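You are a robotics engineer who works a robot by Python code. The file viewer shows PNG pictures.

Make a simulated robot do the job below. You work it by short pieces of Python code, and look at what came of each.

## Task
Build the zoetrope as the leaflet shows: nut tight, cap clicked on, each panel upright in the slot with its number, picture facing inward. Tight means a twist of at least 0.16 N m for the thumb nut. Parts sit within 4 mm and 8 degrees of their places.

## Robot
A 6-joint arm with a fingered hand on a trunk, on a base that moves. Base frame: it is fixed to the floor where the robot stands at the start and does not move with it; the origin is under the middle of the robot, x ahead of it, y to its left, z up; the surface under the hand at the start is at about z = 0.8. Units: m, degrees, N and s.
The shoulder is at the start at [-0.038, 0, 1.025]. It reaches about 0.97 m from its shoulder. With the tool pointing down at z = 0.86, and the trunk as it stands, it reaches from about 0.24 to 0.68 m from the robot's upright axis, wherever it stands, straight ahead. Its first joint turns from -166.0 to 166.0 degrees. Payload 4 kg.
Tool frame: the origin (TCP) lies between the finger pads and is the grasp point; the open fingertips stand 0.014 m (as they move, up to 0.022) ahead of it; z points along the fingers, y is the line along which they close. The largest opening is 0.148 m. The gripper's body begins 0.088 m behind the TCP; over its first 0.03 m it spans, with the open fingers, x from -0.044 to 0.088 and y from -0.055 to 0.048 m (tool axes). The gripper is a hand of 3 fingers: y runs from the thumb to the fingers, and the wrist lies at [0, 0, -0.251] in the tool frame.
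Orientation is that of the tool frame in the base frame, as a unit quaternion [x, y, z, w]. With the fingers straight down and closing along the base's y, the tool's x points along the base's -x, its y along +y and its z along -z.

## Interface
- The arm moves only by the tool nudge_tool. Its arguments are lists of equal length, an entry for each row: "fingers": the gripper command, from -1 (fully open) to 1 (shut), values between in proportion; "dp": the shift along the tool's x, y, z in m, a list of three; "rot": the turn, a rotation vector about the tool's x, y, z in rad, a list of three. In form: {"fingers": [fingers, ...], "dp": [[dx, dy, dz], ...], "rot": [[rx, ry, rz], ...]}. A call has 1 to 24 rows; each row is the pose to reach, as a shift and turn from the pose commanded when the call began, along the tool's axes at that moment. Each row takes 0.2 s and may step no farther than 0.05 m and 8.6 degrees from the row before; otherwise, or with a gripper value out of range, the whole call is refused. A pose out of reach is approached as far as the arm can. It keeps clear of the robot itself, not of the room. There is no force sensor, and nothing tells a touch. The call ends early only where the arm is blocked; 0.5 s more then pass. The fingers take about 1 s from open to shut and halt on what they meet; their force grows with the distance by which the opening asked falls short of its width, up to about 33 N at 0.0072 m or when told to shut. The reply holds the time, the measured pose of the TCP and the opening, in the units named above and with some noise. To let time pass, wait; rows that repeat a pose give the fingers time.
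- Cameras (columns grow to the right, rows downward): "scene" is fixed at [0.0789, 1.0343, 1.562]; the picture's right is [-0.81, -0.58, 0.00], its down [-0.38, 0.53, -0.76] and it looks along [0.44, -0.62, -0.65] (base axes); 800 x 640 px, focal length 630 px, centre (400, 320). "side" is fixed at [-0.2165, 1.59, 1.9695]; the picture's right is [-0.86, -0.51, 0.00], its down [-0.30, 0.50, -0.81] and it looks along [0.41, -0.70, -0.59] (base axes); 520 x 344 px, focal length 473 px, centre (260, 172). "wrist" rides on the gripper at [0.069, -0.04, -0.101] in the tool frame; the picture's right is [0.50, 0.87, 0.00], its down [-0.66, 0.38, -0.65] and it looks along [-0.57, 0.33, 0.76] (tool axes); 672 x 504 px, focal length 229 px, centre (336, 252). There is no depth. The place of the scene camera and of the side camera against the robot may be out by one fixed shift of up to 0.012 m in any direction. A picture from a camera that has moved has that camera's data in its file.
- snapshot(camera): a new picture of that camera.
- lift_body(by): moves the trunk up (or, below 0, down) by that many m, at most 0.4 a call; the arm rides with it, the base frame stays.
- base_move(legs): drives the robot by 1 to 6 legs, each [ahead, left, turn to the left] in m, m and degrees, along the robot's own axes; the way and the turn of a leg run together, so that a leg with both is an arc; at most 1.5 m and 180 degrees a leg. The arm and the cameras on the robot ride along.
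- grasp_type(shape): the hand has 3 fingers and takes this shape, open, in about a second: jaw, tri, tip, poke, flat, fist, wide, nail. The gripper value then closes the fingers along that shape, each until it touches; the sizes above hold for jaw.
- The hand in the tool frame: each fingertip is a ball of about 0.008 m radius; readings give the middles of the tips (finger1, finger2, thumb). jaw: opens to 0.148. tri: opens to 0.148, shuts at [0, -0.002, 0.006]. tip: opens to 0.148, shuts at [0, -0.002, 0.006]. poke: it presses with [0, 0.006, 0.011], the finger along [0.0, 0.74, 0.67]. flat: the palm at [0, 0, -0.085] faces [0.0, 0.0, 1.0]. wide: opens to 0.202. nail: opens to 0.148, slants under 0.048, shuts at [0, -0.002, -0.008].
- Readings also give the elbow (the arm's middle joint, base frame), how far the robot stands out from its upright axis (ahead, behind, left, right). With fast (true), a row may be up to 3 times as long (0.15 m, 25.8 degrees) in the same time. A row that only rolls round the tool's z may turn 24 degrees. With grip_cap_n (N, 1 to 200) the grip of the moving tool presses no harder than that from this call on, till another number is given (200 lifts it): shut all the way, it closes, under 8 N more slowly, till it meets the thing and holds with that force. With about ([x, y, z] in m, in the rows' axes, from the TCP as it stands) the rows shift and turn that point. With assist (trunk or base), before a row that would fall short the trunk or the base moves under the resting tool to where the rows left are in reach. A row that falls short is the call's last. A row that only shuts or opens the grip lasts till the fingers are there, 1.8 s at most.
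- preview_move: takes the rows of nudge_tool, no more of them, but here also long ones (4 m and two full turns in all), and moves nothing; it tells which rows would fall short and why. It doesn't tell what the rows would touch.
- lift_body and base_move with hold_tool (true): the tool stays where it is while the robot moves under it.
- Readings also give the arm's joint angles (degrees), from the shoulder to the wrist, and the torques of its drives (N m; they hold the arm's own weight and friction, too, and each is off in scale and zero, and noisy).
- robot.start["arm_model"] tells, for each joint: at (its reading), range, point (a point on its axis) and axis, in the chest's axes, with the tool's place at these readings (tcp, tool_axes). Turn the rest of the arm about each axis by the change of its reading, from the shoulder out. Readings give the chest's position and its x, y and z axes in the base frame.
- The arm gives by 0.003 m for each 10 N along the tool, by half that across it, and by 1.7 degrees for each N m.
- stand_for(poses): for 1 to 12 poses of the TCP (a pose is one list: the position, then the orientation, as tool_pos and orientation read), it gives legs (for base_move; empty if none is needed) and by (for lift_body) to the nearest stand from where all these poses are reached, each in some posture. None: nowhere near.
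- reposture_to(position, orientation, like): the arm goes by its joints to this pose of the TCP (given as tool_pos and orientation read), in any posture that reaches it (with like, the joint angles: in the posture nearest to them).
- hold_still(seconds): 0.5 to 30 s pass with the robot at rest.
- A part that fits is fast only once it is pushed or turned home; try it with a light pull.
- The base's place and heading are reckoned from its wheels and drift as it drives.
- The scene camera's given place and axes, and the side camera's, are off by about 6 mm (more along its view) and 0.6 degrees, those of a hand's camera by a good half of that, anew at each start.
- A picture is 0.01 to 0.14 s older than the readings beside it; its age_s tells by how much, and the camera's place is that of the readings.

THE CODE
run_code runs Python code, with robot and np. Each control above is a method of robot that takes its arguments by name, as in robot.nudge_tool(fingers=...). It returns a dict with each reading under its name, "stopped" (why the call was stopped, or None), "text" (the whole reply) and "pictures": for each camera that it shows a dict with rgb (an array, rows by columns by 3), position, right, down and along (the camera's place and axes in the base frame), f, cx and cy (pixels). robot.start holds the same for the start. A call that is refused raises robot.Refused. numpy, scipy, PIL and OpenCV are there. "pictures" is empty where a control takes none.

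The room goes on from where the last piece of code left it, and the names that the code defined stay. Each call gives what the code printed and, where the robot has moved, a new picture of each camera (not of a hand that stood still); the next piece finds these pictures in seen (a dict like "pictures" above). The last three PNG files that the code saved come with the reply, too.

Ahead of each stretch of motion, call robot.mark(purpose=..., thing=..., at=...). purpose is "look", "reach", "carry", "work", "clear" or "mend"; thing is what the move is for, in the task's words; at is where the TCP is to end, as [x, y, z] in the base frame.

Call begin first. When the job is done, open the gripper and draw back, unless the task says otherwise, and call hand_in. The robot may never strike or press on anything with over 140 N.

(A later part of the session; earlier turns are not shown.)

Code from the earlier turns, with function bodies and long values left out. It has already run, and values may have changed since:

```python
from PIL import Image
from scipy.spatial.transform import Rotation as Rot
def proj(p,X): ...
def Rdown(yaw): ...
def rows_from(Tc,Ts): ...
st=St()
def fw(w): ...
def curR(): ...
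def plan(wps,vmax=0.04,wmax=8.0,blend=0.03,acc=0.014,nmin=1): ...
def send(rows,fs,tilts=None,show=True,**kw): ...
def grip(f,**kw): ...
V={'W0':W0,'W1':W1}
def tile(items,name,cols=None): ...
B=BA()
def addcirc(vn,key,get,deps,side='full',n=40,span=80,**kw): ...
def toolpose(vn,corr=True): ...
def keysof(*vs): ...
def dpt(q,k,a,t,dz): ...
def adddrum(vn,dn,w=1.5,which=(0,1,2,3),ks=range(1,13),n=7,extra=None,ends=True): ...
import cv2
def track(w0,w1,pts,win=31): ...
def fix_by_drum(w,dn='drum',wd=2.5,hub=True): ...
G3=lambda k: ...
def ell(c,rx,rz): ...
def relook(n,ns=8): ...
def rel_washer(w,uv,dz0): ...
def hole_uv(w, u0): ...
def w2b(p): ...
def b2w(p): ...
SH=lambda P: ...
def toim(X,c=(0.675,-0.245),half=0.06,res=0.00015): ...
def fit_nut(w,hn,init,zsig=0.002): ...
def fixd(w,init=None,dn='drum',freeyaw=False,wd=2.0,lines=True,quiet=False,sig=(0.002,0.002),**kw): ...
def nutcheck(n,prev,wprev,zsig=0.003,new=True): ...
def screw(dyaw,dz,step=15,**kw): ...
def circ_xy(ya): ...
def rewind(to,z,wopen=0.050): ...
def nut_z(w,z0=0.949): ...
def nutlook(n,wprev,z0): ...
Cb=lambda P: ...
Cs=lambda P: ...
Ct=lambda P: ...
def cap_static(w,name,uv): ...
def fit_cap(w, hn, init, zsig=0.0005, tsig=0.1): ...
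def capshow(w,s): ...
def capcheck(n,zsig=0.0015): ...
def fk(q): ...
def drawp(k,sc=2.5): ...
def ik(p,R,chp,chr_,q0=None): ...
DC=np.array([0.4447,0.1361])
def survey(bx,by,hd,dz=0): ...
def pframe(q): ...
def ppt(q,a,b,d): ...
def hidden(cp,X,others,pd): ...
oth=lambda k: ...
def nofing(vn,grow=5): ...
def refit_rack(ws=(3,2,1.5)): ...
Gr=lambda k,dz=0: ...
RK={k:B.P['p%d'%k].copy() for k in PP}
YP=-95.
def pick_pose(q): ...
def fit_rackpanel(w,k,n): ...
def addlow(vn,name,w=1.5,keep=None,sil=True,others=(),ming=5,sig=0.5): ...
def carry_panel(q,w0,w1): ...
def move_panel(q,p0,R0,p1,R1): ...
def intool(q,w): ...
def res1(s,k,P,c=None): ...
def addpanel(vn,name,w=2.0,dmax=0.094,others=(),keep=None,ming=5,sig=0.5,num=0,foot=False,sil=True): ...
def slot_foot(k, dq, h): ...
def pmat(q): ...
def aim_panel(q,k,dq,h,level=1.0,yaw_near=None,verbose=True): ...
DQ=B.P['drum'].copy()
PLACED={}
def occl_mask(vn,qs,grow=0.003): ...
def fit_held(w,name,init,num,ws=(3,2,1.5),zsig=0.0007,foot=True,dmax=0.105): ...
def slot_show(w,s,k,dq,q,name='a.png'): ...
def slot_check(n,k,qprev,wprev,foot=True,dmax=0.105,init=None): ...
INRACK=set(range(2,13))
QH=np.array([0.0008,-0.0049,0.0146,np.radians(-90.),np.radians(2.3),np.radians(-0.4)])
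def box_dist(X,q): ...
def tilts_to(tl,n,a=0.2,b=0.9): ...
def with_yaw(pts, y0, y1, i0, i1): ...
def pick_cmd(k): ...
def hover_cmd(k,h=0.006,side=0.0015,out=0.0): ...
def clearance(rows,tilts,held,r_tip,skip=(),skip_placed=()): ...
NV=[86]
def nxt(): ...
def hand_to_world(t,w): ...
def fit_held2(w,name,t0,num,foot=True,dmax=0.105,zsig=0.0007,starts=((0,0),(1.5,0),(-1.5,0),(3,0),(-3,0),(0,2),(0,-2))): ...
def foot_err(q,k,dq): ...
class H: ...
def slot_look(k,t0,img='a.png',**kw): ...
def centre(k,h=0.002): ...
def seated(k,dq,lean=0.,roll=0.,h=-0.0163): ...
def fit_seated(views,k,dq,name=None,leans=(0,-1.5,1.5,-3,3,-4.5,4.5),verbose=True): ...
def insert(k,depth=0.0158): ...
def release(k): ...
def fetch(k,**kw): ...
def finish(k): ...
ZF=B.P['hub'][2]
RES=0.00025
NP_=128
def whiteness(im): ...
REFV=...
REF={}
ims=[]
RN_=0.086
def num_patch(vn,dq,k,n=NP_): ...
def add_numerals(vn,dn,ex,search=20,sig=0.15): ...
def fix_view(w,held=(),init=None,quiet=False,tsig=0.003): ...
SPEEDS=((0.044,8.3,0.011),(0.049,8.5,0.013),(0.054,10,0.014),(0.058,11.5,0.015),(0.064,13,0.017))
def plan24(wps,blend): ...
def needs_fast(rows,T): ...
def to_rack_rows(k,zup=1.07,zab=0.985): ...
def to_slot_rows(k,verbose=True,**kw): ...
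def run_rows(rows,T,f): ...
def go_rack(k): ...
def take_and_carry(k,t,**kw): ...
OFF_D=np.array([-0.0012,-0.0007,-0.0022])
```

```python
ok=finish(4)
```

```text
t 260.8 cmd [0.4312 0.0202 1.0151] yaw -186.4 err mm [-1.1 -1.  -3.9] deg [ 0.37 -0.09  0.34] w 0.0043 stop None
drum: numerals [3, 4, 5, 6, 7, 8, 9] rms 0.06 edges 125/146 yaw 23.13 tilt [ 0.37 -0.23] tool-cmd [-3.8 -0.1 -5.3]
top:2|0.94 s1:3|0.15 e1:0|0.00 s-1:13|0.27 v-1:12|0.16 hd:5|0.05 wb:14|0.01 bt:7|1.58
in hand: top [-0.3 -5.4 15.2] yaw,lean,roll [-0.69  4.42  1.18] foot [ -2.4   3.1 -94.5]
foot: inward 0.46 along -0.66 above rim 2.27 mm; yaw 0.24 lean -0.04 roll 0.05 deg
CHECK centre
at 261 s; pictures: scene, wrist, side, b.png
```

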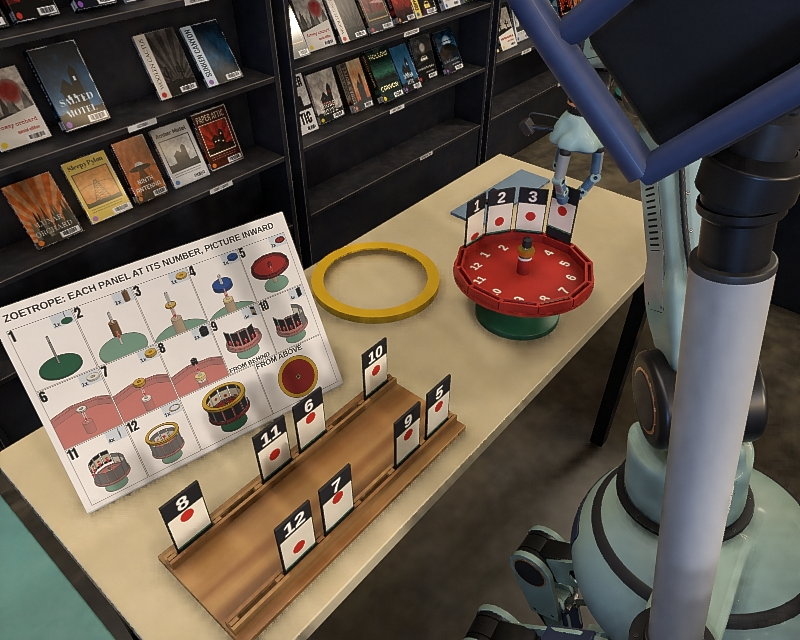

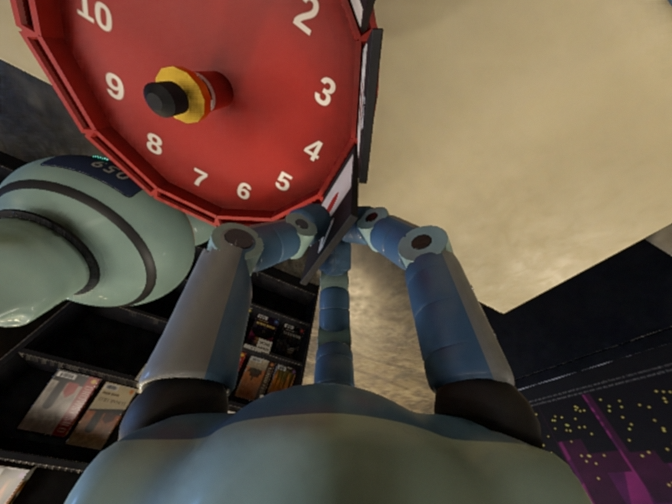

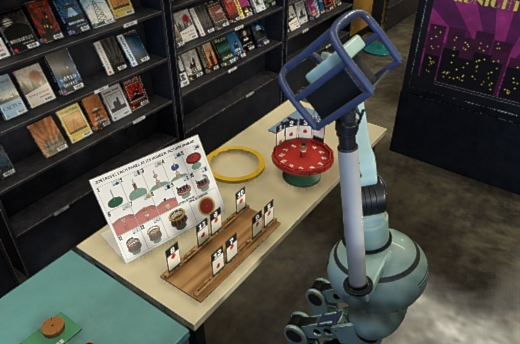

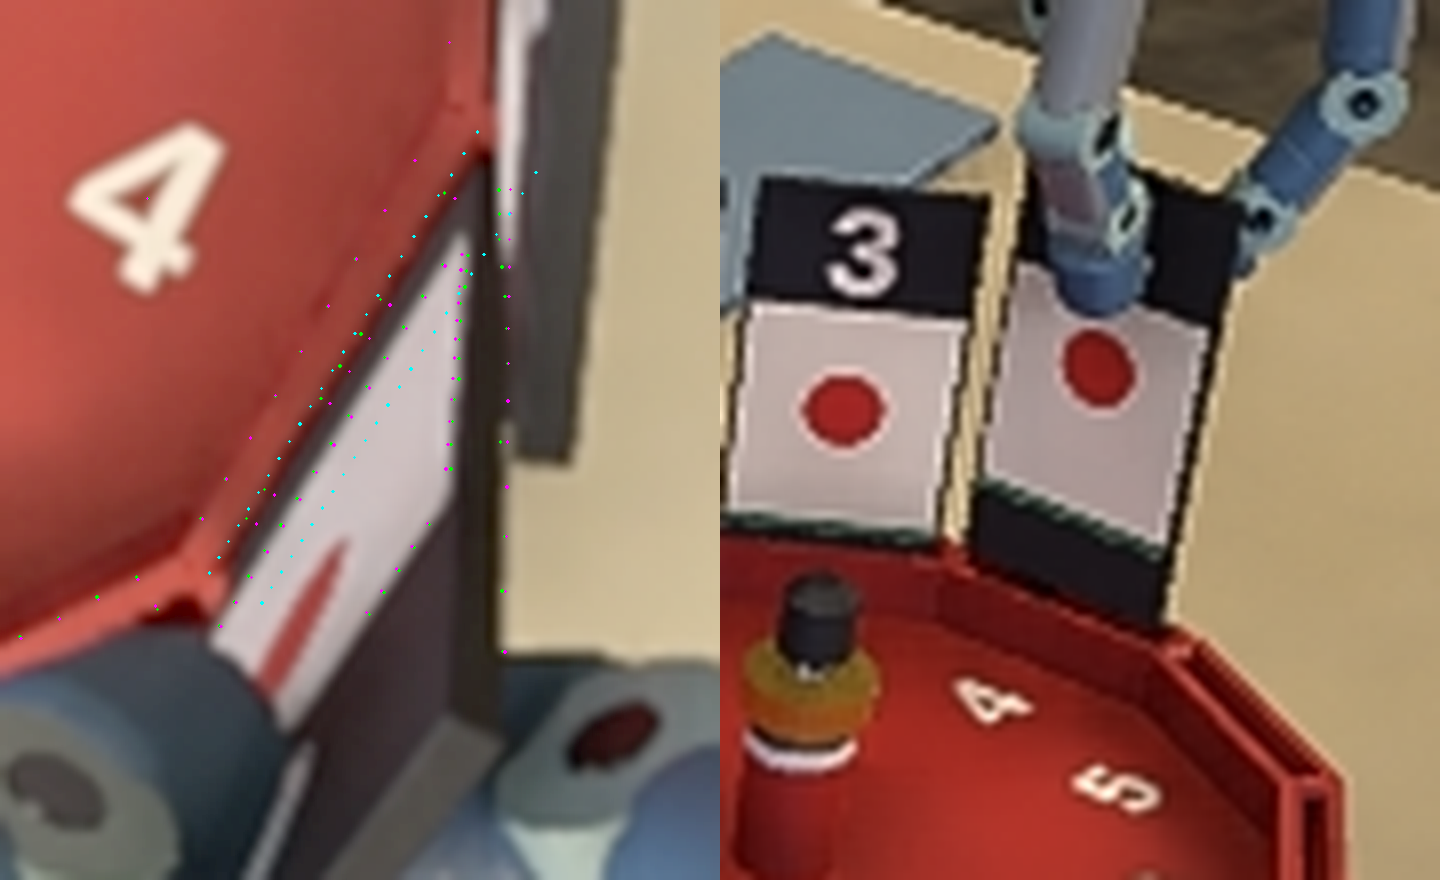

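```python
def insert(k,depth=0.0158):
    h0=min(H.e[2]/1000,0.0025); pn,ya,tl=aim_panel(H.q,k,H.dq,h0,verbose=False)
    robot.mark(purpose='carry',thing='panel %d'%k,at=[float(pn[0]),float(pn[1]),float(pn[2]-h0-depth)])
    zs=[-0.0005,-h0-0.0012,-h0-0.0055,-h0-0.011,-h0-0.0145,-h0-depth]
    o=send(np.array([np.r_[pn+[0,0,dz],ya] for dz in zs]),[1]*len(zs),tilts=[tl]*len(zs),grip_cap_n=2.5); assert not o['stopped']
    t0=H.t.copy(); e=slot_look(k,t0,img='b.png',foot=False,dmax=0.088,zsig=0.002,starts=((0,0),(1,0),(-1,0)))
    return e[2]<-14.0 and abs(e[0])<1.5 and abs(e[1])<2 and H.sc>28 and abs(H.t[2]-t0[2])<0.003
def finish(k,hover=True):
    e=H.e
    if hover:
        if H.sc<32 or np.hypot(e[0],e[1])>8 or H.nn<3: print('CHECK hover'); return False
        if np.hypot(e[0],e[1])>1.5 or e[2]>7.5: e=centre(k)
    if not(abs(e[0])<1.6 and abs(e[1])<1.7 and H.sc>30 and e[2]>0 and H.nn>=3): print('CHECK centre'); return False
    if not insert(k): print('CHECK insert'); return False
    ok=release(k); print('seated',ok); return ok
ok=finish(4,hover=False)
```

```text
t 262.2 cmd [0.4306 0.0198 0.9971] yaw -186.6 err mm [ 0.2 -0.2 -6.1] deg [ 0.27 -0.23  0.12] w 0.004 stop None
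drum: numerals [3, 4, 5, 6, 7, 8, 9] rms 0.11 edges 79/102 yaw 24.48 tilt [ 0.42 -0.35] tool-cmd [-2.4 -0.6 -6.1]
top:1|0.15 s1:3|0.11 e1:0|0.00 s-1:9|0.27 v-1:12|0.12 hd:5|0.02 wb:14|0.03
in hand: top [-0.4 -4.8 15.4] yaw,lean,roll [0.02 3.68 1.53] foot [ -3.4   2.3 -94.3]
foot: inward 0.46 along 0.13 above rim -16.18 mm; yaw -0.81 lean -0.75 roll 0.52 deg
t 263.2 cmd [0.4306 0.0198 0.9971] yaw -186.6 err mm [ 0.1 -0.1 -5.9] deg [ 0.28 -0.    0.13] w 0.0418 stop None
drum: numerals [3, 4, 6, 7, 8, 9] rms 0.14 edges 73/98 yaw 24.36 tilt [ 0.37 -0.38] tool-cmd [-2.5 -0.6 -6. ]
panel 4 (np.int64(44), 49) foot [  0.5  -1.1 -16.6] yaw -0.2 lean(in+) -0.75 roll -0.37 top apothem 116.0 z 1.0062
seated True
at 263 s; pictures: scene, wrist, side, b.png, c.png
```

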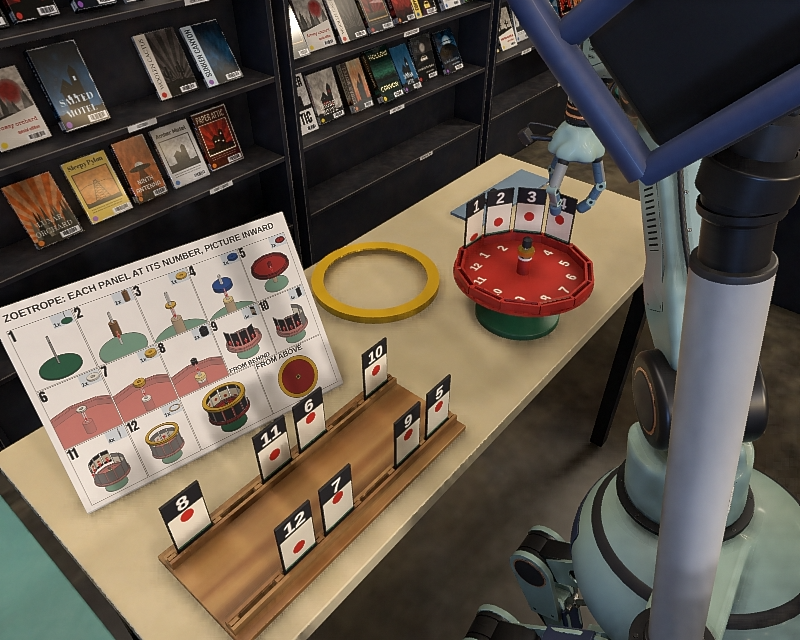

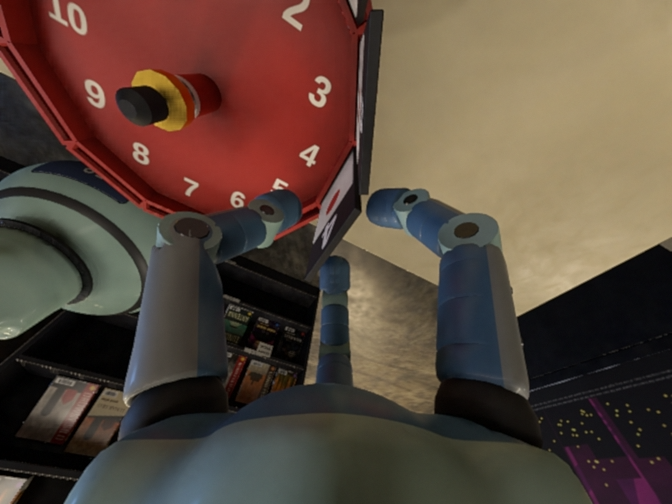

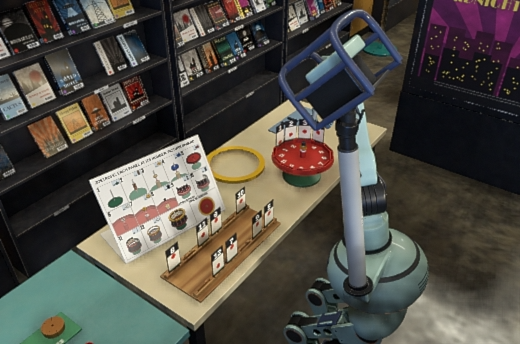

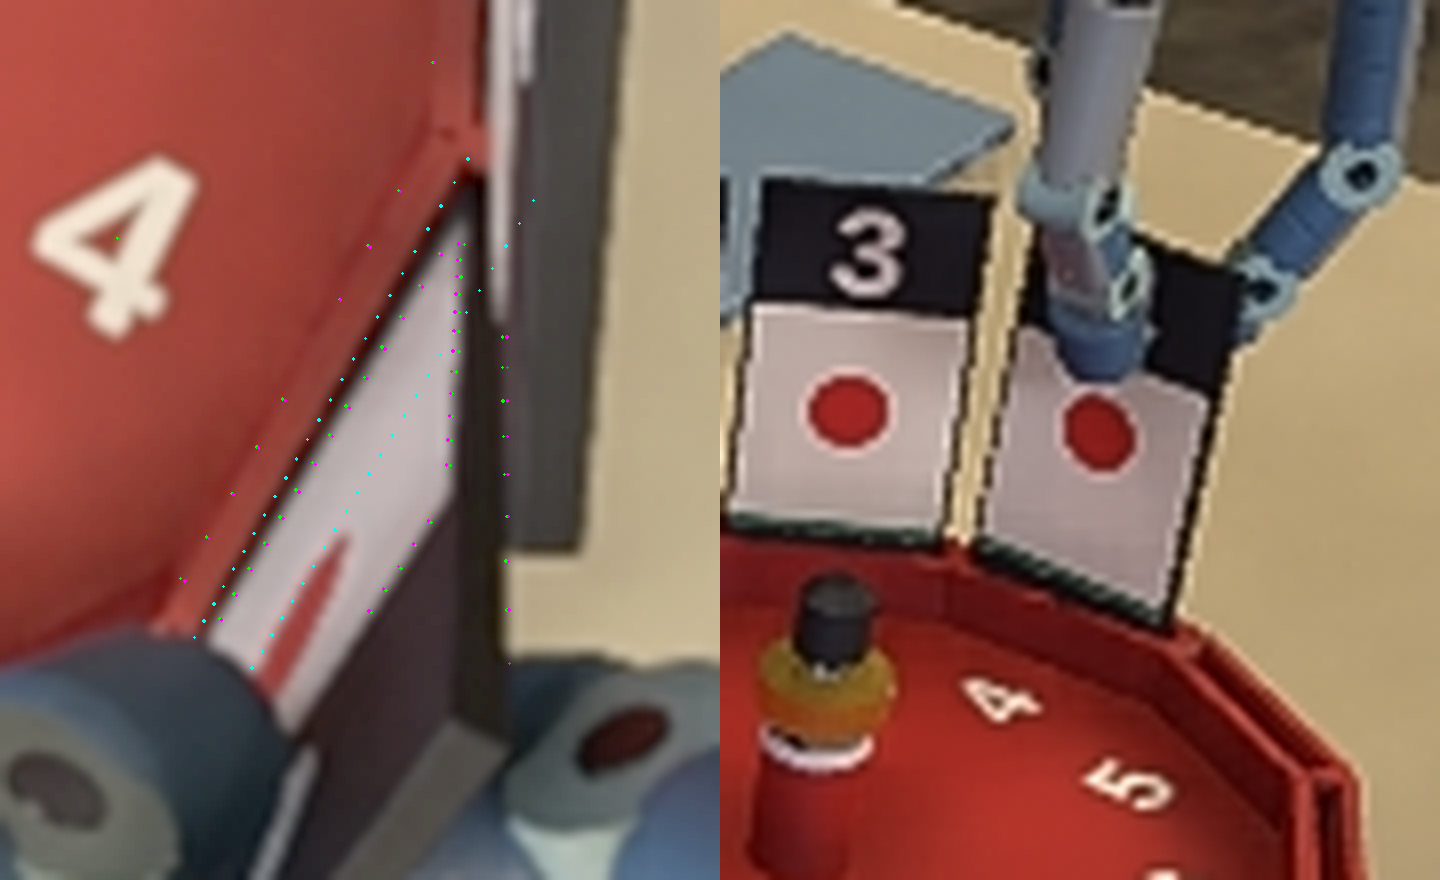

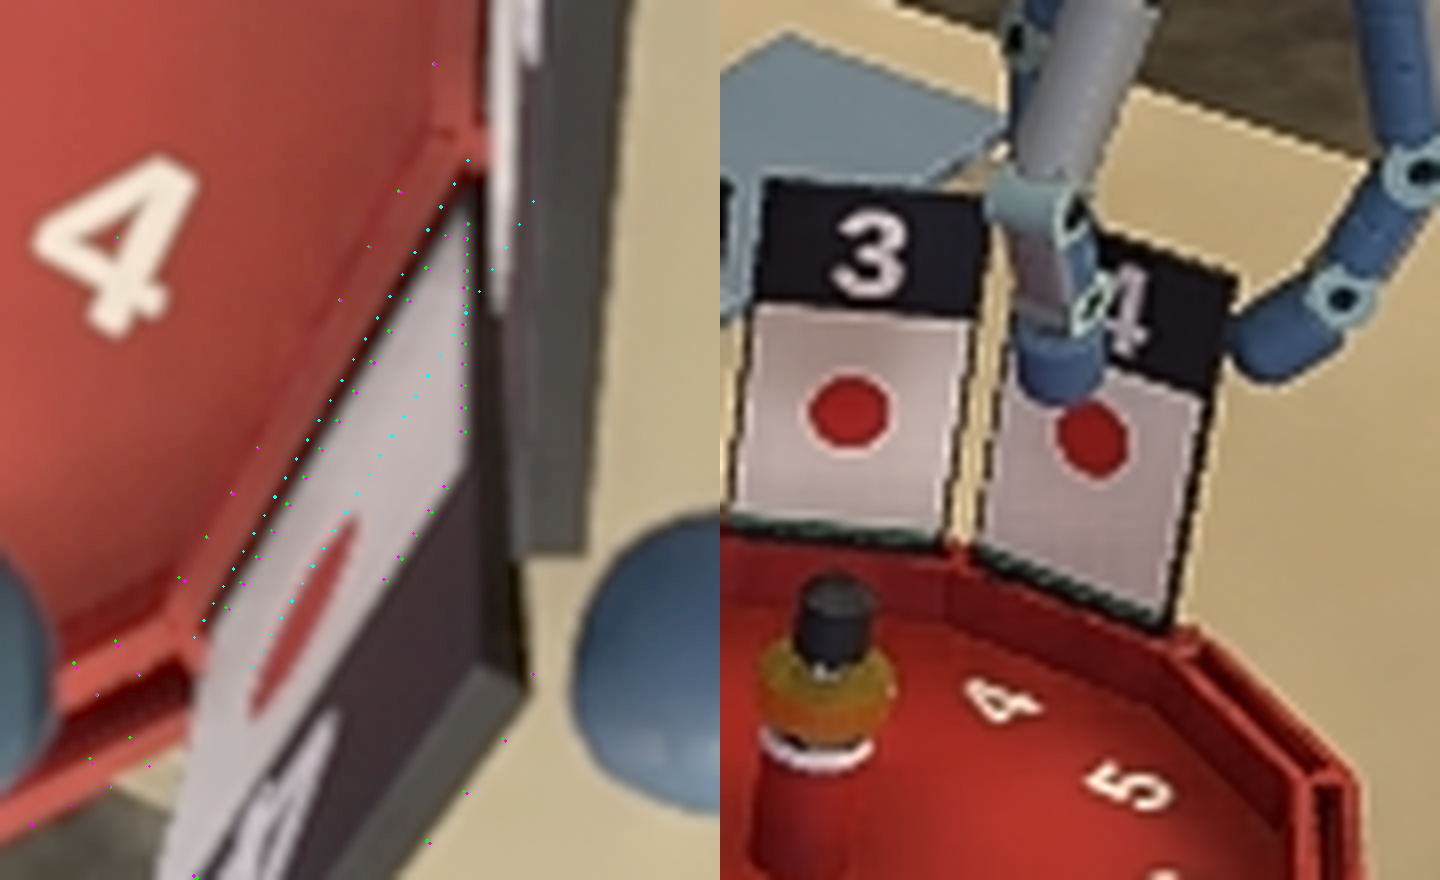

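```python
def spin_placed(dyaw,skip=None):
    Rz=Rot.from_rotvec([0,0,dyaw])
    for j,q in PLACED.items():
        if j==skip: continue
        q=q.copy(); q[:2]=DC+Rz.apply(np.r_[q[:2]-DC,0])[:2]; q[3]+=dyaw; PLACED[j]=q
spin_placed(DQ[5]-np.radians(23.2),skip=4); DQ[3:5]=H.dq[3:5]
def release(k):
    global OFF_D
    robot.mark(purpose='clear',thing='panel %d'%k,at=[float(v) for v in st.p])
    grip(fw(0.042)); n=nxt(); w,s=relook(n); dq=fix_view(w,[hand_to_world(H.t,w)]); H.w,H.s,H.dq=w,s,dq
    spin_placed(dq[5]-DQ[5]); DQ[3:6]=dq[3:6]
    q=fit_seated([w],k,dq); PLACED[k]=q.copy(); slot_show(w,s,k,dq,q,'c.png'); e=foot_err(q,k,dq)
    OFF_D=0.5*OFF_D+0.5*(toolpose(w)[0]-b2w(st.p)); return e[2]<-15.0
OFF_D=np.array([-0.003,-0.0005,-0.005]); QH[4]=np.radians(2.6); QH[5]=np.radians(-0.3); QH[1]=-0.0047
e=fetch(5)
if e is not None: ok=finish(5)
```

```text
rows 18 [(7.7, ('slot', 4), 0), (7.9, ('rack', 5), 16), (14.2, ('slot', 3), 0), (15.1, ('rack', 9), 17)] fast False
t 267.3 cmd [0.4071 0.4847 0.9041] yaw -95.0 err mm [-0.5 -0.8  0.3] deg [ 0.56 -0.11  0.38] w 0.0421 stop None
fit 68 0.05 in hand: top [-0.4 -3.8 14.9] [-0.24 -0.15 -0.47]
to slot 5 rows 22 ([(6.2, ('slot', 4), 21), (7.9, 'rim', 21), (11.7, ('rack', 9), 0), (18.1, 'cap', 17)], True, (1.055, 0.03, 0.02)) fast False
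t 269.3 cmd [0.4071 0.4847 0.9041] yaw -95.0 err mm [-0.4 -0.7  0.2] deg [ 0.56 -0.11  0.38] w 0.0016 stop None
[[0.0069, 0.0045, 0.0062], [-0.0075, 0.0045, 0.0059], [-0.0005, -0.0111, 0.0055]]
t 274.2 cmd [0.3747 0.0423 1.0193] yaw -215.9 err mm [ 0.3  0.4 -4.3] deg [ 0.7  -0.37 -0.13] w 0.0016 stop None
j7 61.2
drum: numerals [4, 5, 6, 7, 8, 9, 10] rms 0.07 edges 123/147 yaw 24.25 tilt [ 0.73 -0.67] tool-cmd [-1.8  0.4 -4.9]
top:1|1.27 s1:0|0.00 e1:0|0.00 s-1:10|0.09 v-1:12|0.12 hd:5|0.02 wb:14|0.07 bt:12|0.10
in hand: top [-0.5 -4.5 14.8] yaw,lean,roll [-0.28  1.08 -0.  ] foot [ -0.4  -2.4 -95.2]
foot: inward 4.74 along -1.46 above rim 6.27 mm; yaw -0.20 lean -1.88 roll 0.50 deg
t 275.0 cmd [0.3734 0.0414 1.0152] yaw -215.7 err mm [ 1.2 -1.1 -4.7] deg [ 0.53 -0.23  0.12] w 0.0016 stop None
drum: numerals [4, 5, 6, 7, 8, 9, 10] rms 0.07 edges 126/145 yaw 24.23 tilt [ 0.67 -0.65] tool-cmd [-1.9 -0.  -4.5]
top:1|0.94 s1:4|0.16 e1:0|0.00 s-1:13|0.17 v-1:12|0.11 hd:5|0.03 wb:14|0.03 bt:0|0.00
in hand: top [-0.5 -4.6 14.9] yaw,lean,roll [-0.47  1.06 -0.04] foot [ -0.4  -2.5 -95.1]
foot: inward -0.27 along -0.09 above rim 2.44 mm; yaw -0.00 lean 0.05 roll -0.10 deg
t 276.4 cmd [0.3733 0.0417 0.997 ] yaw -215.7 err mm [-0.  -0.3 -3.6] deg [ 0.55 -0.12  0.12] w 0.0016 stop None
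drum: numerals [4, 5, 6, 7, 8, 9, 10] rms 0.08 edges 85/108 yaw 24.41 tilt [ 0.66 -0.6 ] tool-cmd [-2.5  0.6 -4.2]
top:1|1.43 s1:3|0.09 e1:1|1.02 s-1:13|0.10 v-1:12|0.12 hd:5|0.02 wb:14|0.04
in hand: top [-0.2 -4.1 14.6] yaw,lean,roll [-0.56  0.81  0.77] foot [ -1.7  -2.5 -95.4]
foot: inward -0.04 along -0.07 above rim -15.76 mm; yaw -0.34 lean -0.16 roll 0.72 deg
t 277.6 cmd [0.3733 0.0417 0.997 ] yaw -215.7 err mm [ 0.4  0.6 -4.6] deg [ 0.55 -0.12  0.12] w 0.0418 stop None
drum: numerals [4, 5, 7, 8, 9, 10] rms 0.08 edges 67/89 yaw 24.28 tilt [ 0.56 -0.66] tool-cmd [-2.6  0.5 -5.2]
panel 5 (np.int64(46), 60) foot [  0.6  -1.1 -16.2] yaw -0.1 lean(in+) -0.59 roll -0.29 top apothem 115.6 z 1.0069
seated True
at 278 s; pictures: scene, wrist, side, a.png, b.png, c.png
```

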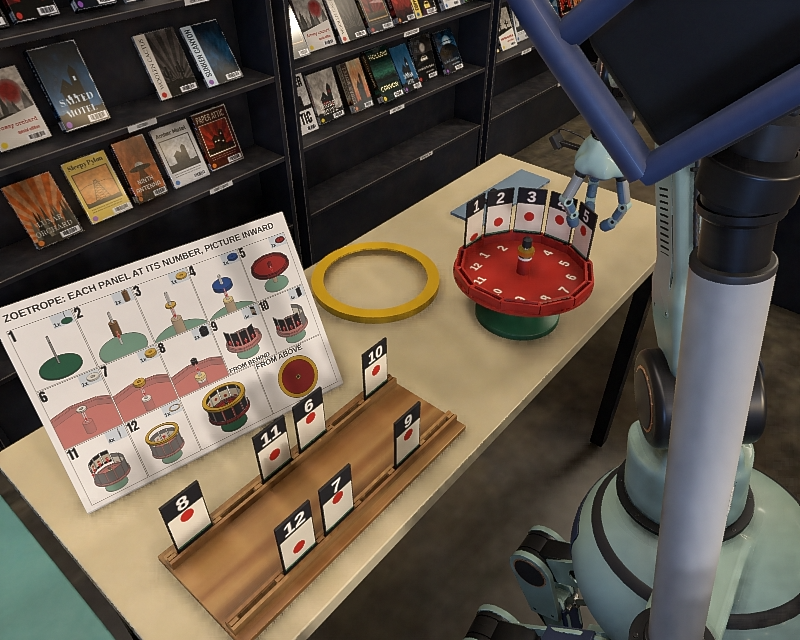

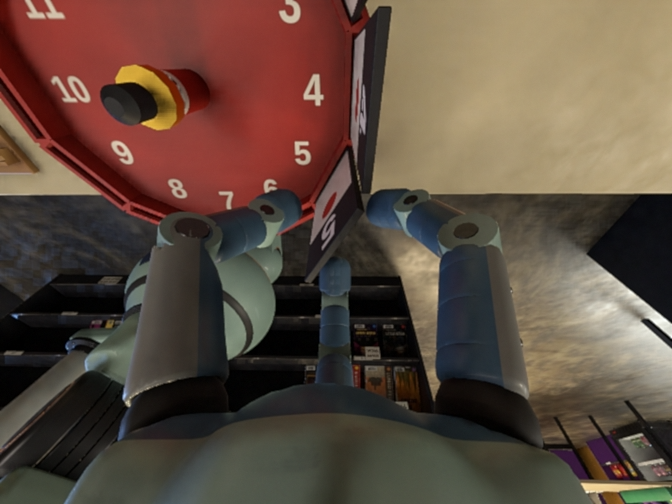

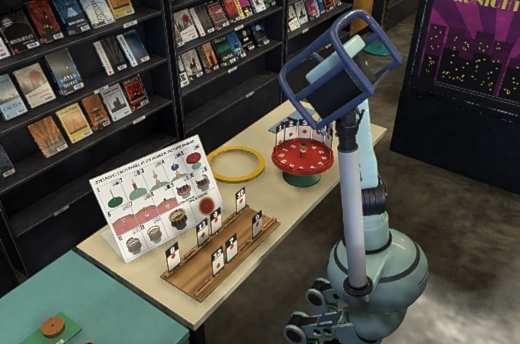

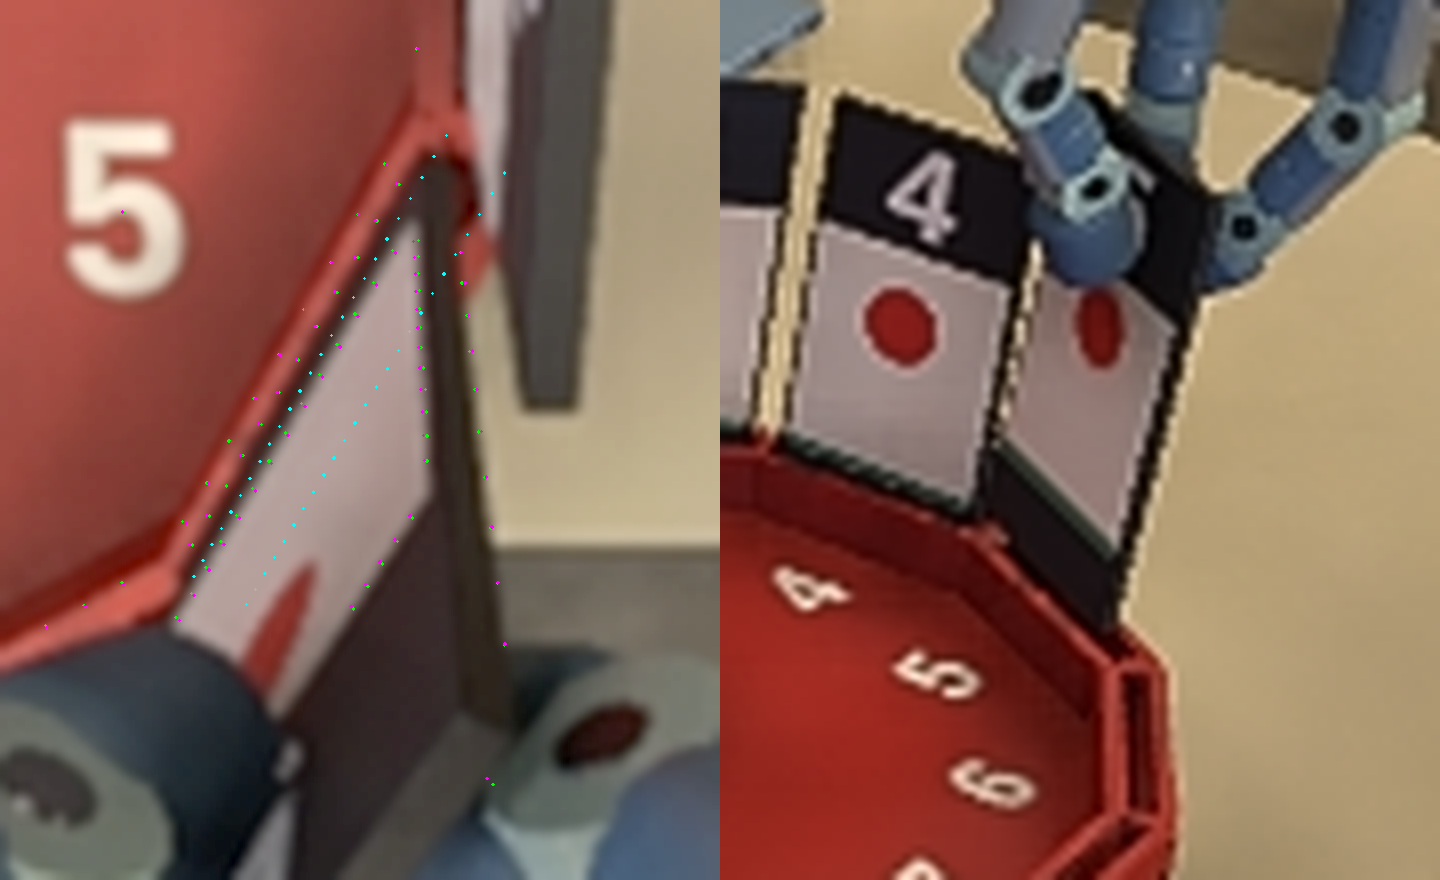

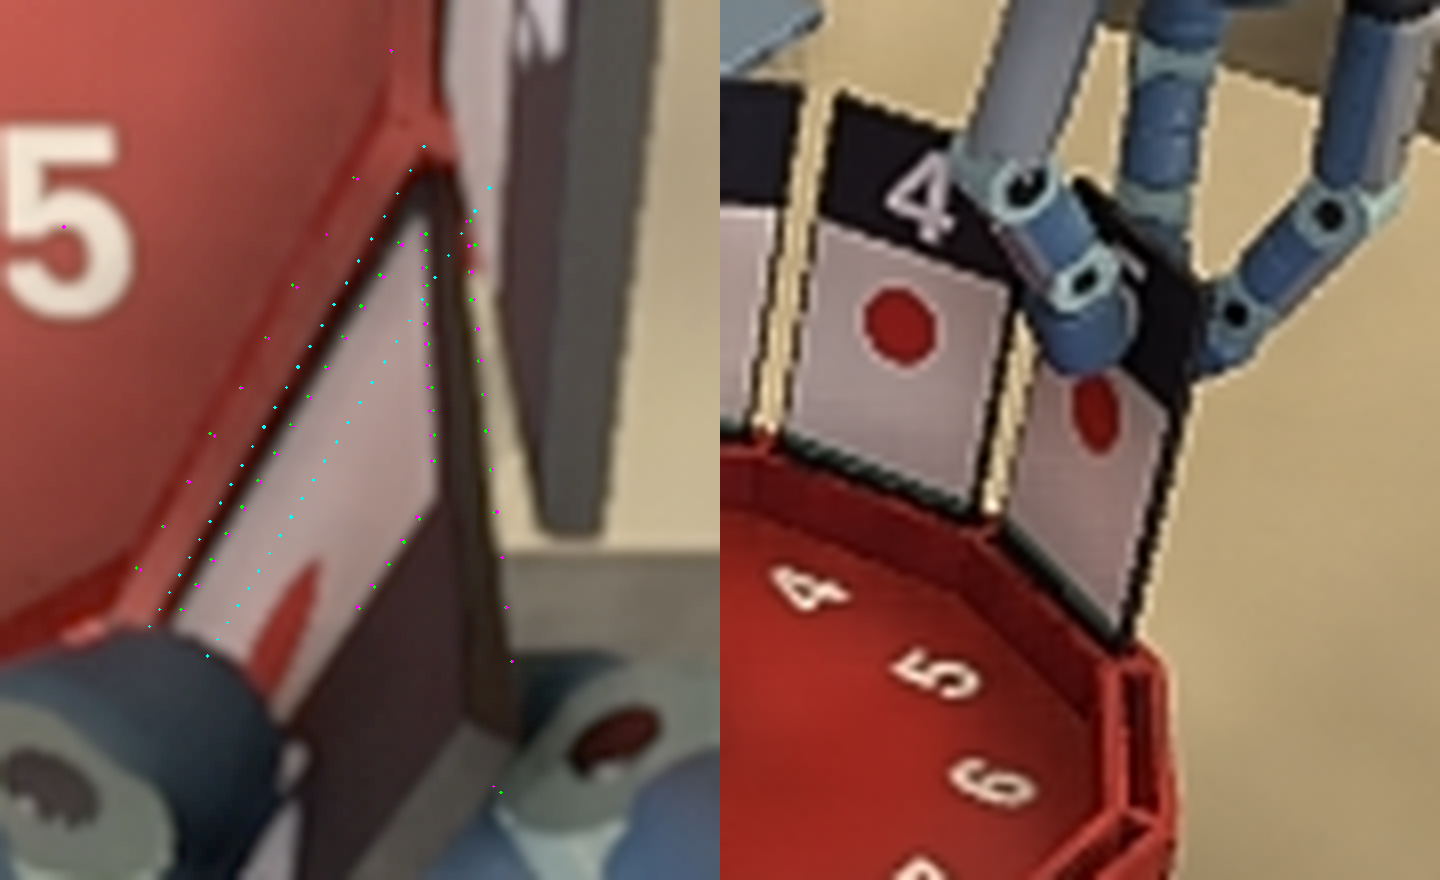

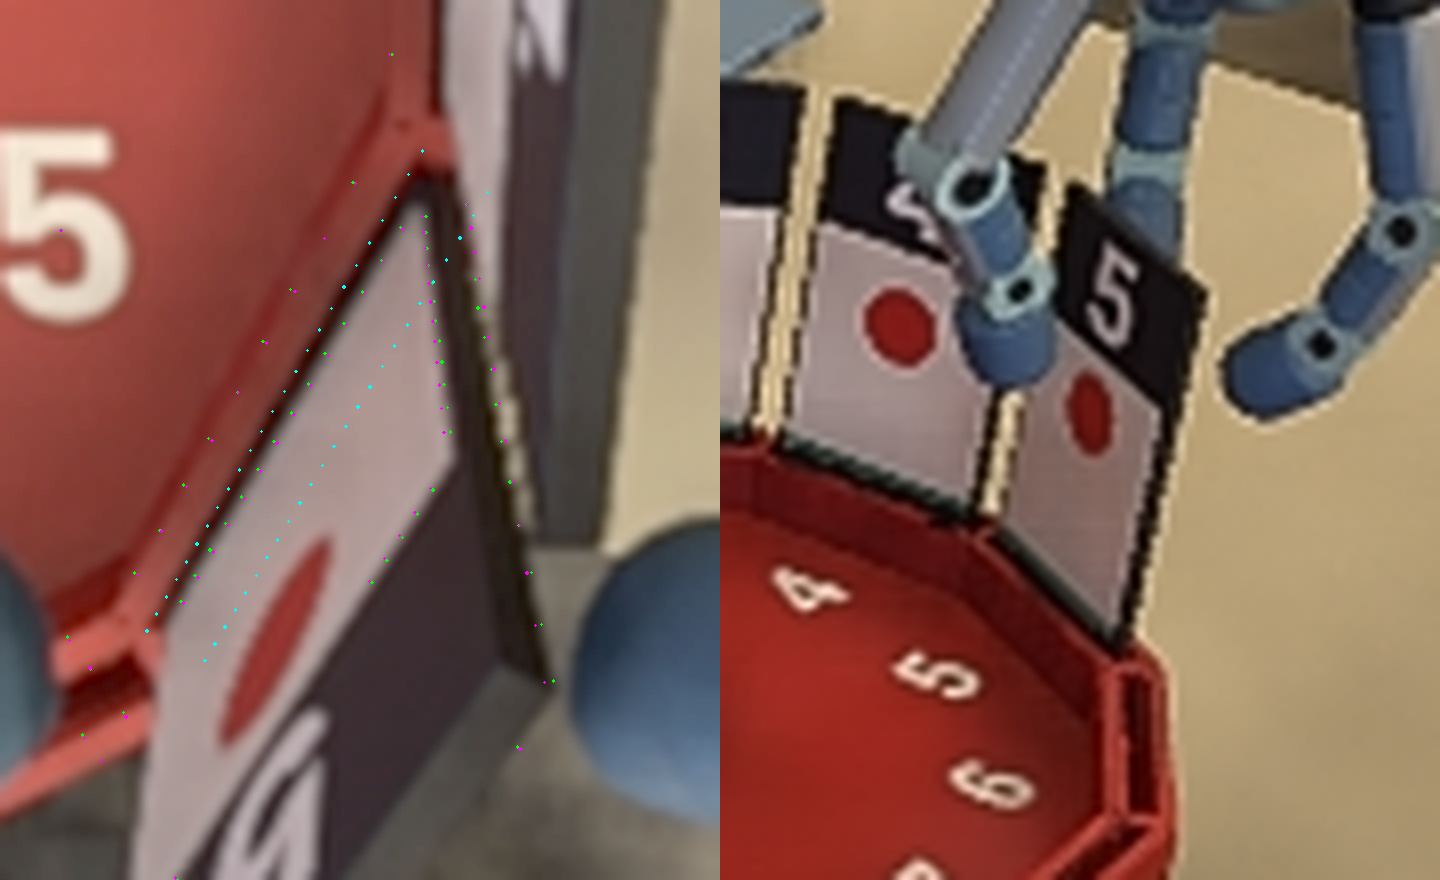

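```python
QH[4]=np.radians(2.1); OFF_R=np.array([-0.0014,-0.0007,-0.0006])
e=fetch(6)
if e is not None: ok=finish(6)
```

```text
rows 22 [(7.3, ('rack', 6), 20), (8.9, ('slot', 5), 0), (15.0, ('rack', 11), 21), (15.3, ('slot', 4), 0)] fast False
t 282.4 cmd [0.5438 0.6133 0.9041] yaw -95.0 err mm [ 0.1 -1.5 -3.1] deg [ 0.4  -0.1   0.22] w 0.0418 stop None
fit 69 0.06 in hand: top [-1.4 -4.1 15.9] [-0.16 -0.03 -0.46]
to slot 6 rows 22 ([(5.7, ('slot', 5), 21), (8.6, 'rim', 21), (11.5, ('rack', 11), 0), (33.1, 'cap', 18)], True, (1.055, 0.03, 0.02)) fast True
t 284.5 cmd [0.5438 0.6133 0.9041] yaw -95.0 err mm [-1.2 -1.3 -1.7] deg [ 0.4  -0.1   0.22] w 0.0034 stop None
[[0.0094, 0.0053, 0.0054], [-0.0068, 0.0055, 0.0068], [0.0006, -0.0118, 0.0061]]
t 289.3 cmd [0.3351 0.0909 1.0191] yaw -245.9 err mm [-0.5 -2.3 -4.9] deg [ 0.75 -0.2   0.19] w 0.0037 stop None
j7 88.9
drum: numerals [5, 6, 7, 8, 9, 10, 11] rms 0.06 edges 141/152 yaw 24.18 tilt [ 0.73 -0.95] tool-cmd [-3.  -0.  -4.7]
top:0|0.00 s1:5|0.09 e1:2|0.04 s-1:13|0.06 v-1:12|0.09 hd:6|0.03 wb:14|0.09 bt:12|0.21
in hand: top [-1.4 -4.  16. ] yaw,lean,roll [-0.58  1.28 -0.8 ] foot [  0.1  -1.6 -94. ]
foot: inward 1.55 along 1.20 above rim 6.57 mm; yaw -0.38 lean -1.28 roll -0.65 deg
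t 290.2 cmd [0.3358 0.091  1.0146] yaw -245.6 err mm [-0.7 -2.6 -2.8] deg [ 0.44  0.08 -0.11] w 0.0038 stop None
drum: numerals [5, 6, 7, 8, 9, 10, 11] rms 0.06 edges 129/141 yaw 24.25 tilt [ 0.76 -0.9 ] tool-cmd [-3.3  0.7 -3.7]
top:1|0.32 s1:7|0.06 e1:2|0.04 s-1:13|0.09 v-1:12|0.08 hd:6|0.04 wb:14|0.04 bt:0|0.00
in hand: top [-1.5 -4.1 16.1] yaw,lean,roll [-0.57  1.36 -0.81] foot [  0.1  -1.5 -93.9]
foot: inward -0.78 along 0.69 above rim 2.93 mm; yaw -0.31 lean 0.57 roll 0.13 deg
t 291.8 cmd [0.336  0.0901 0.9959] yaw -245.3 err mm [-0.7 -1.2 -4.7] deg [ 0.5   0.14 -0.  ] w 0.003 stop None
drum: numerals [5, 6, 7, 8, 9, 10, 11] rms 0.06 edges 103/112 yaw 23.87 tilt [ 0.49 -0.92] tool-cmd [-2.9  0.9 -4.5]
top:0|0.00 s1:5|0.09 e1:0|0.00 s-1:11|0.08 v-1:12|0.09 hd:7|0.04 wb:14|0.04
in hand: top [-2.  -4.4 16.4] yaw,lean,roll [-0.68  1.45 -1.54] foot [  1.   -1.7 -93.5]
foot: inward 0.36 along 0.14 above rim -15.69 mm; yaw 0.49 lean 0.20 roll -0.75 deg
t 293.0 cmd [0.336  0.0901 0.9959] yaw -245.3 err mm [-0.7 -1.3 -4.5] deg [ 0.35  0.11 -0.01] w 0.0423 stop None
drum: numerals [5, 6, 9, 10, 11] rms 0.08 edges 78/90 yaw 23.68 tilt [ 0.4  -0.91] tool-cmd [-2.7  0.8 -4.4]
panel 6 (np.int64(47), 56) foot [  0.4  -0.3 -16.4] yaw 0.4 lean(in+) -0.36 roll -0.75 top apothem 115.5 z 1.0071
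seated True
at 293 s; pictures: scene, wrist, side, a.png, b.png, c.png
```

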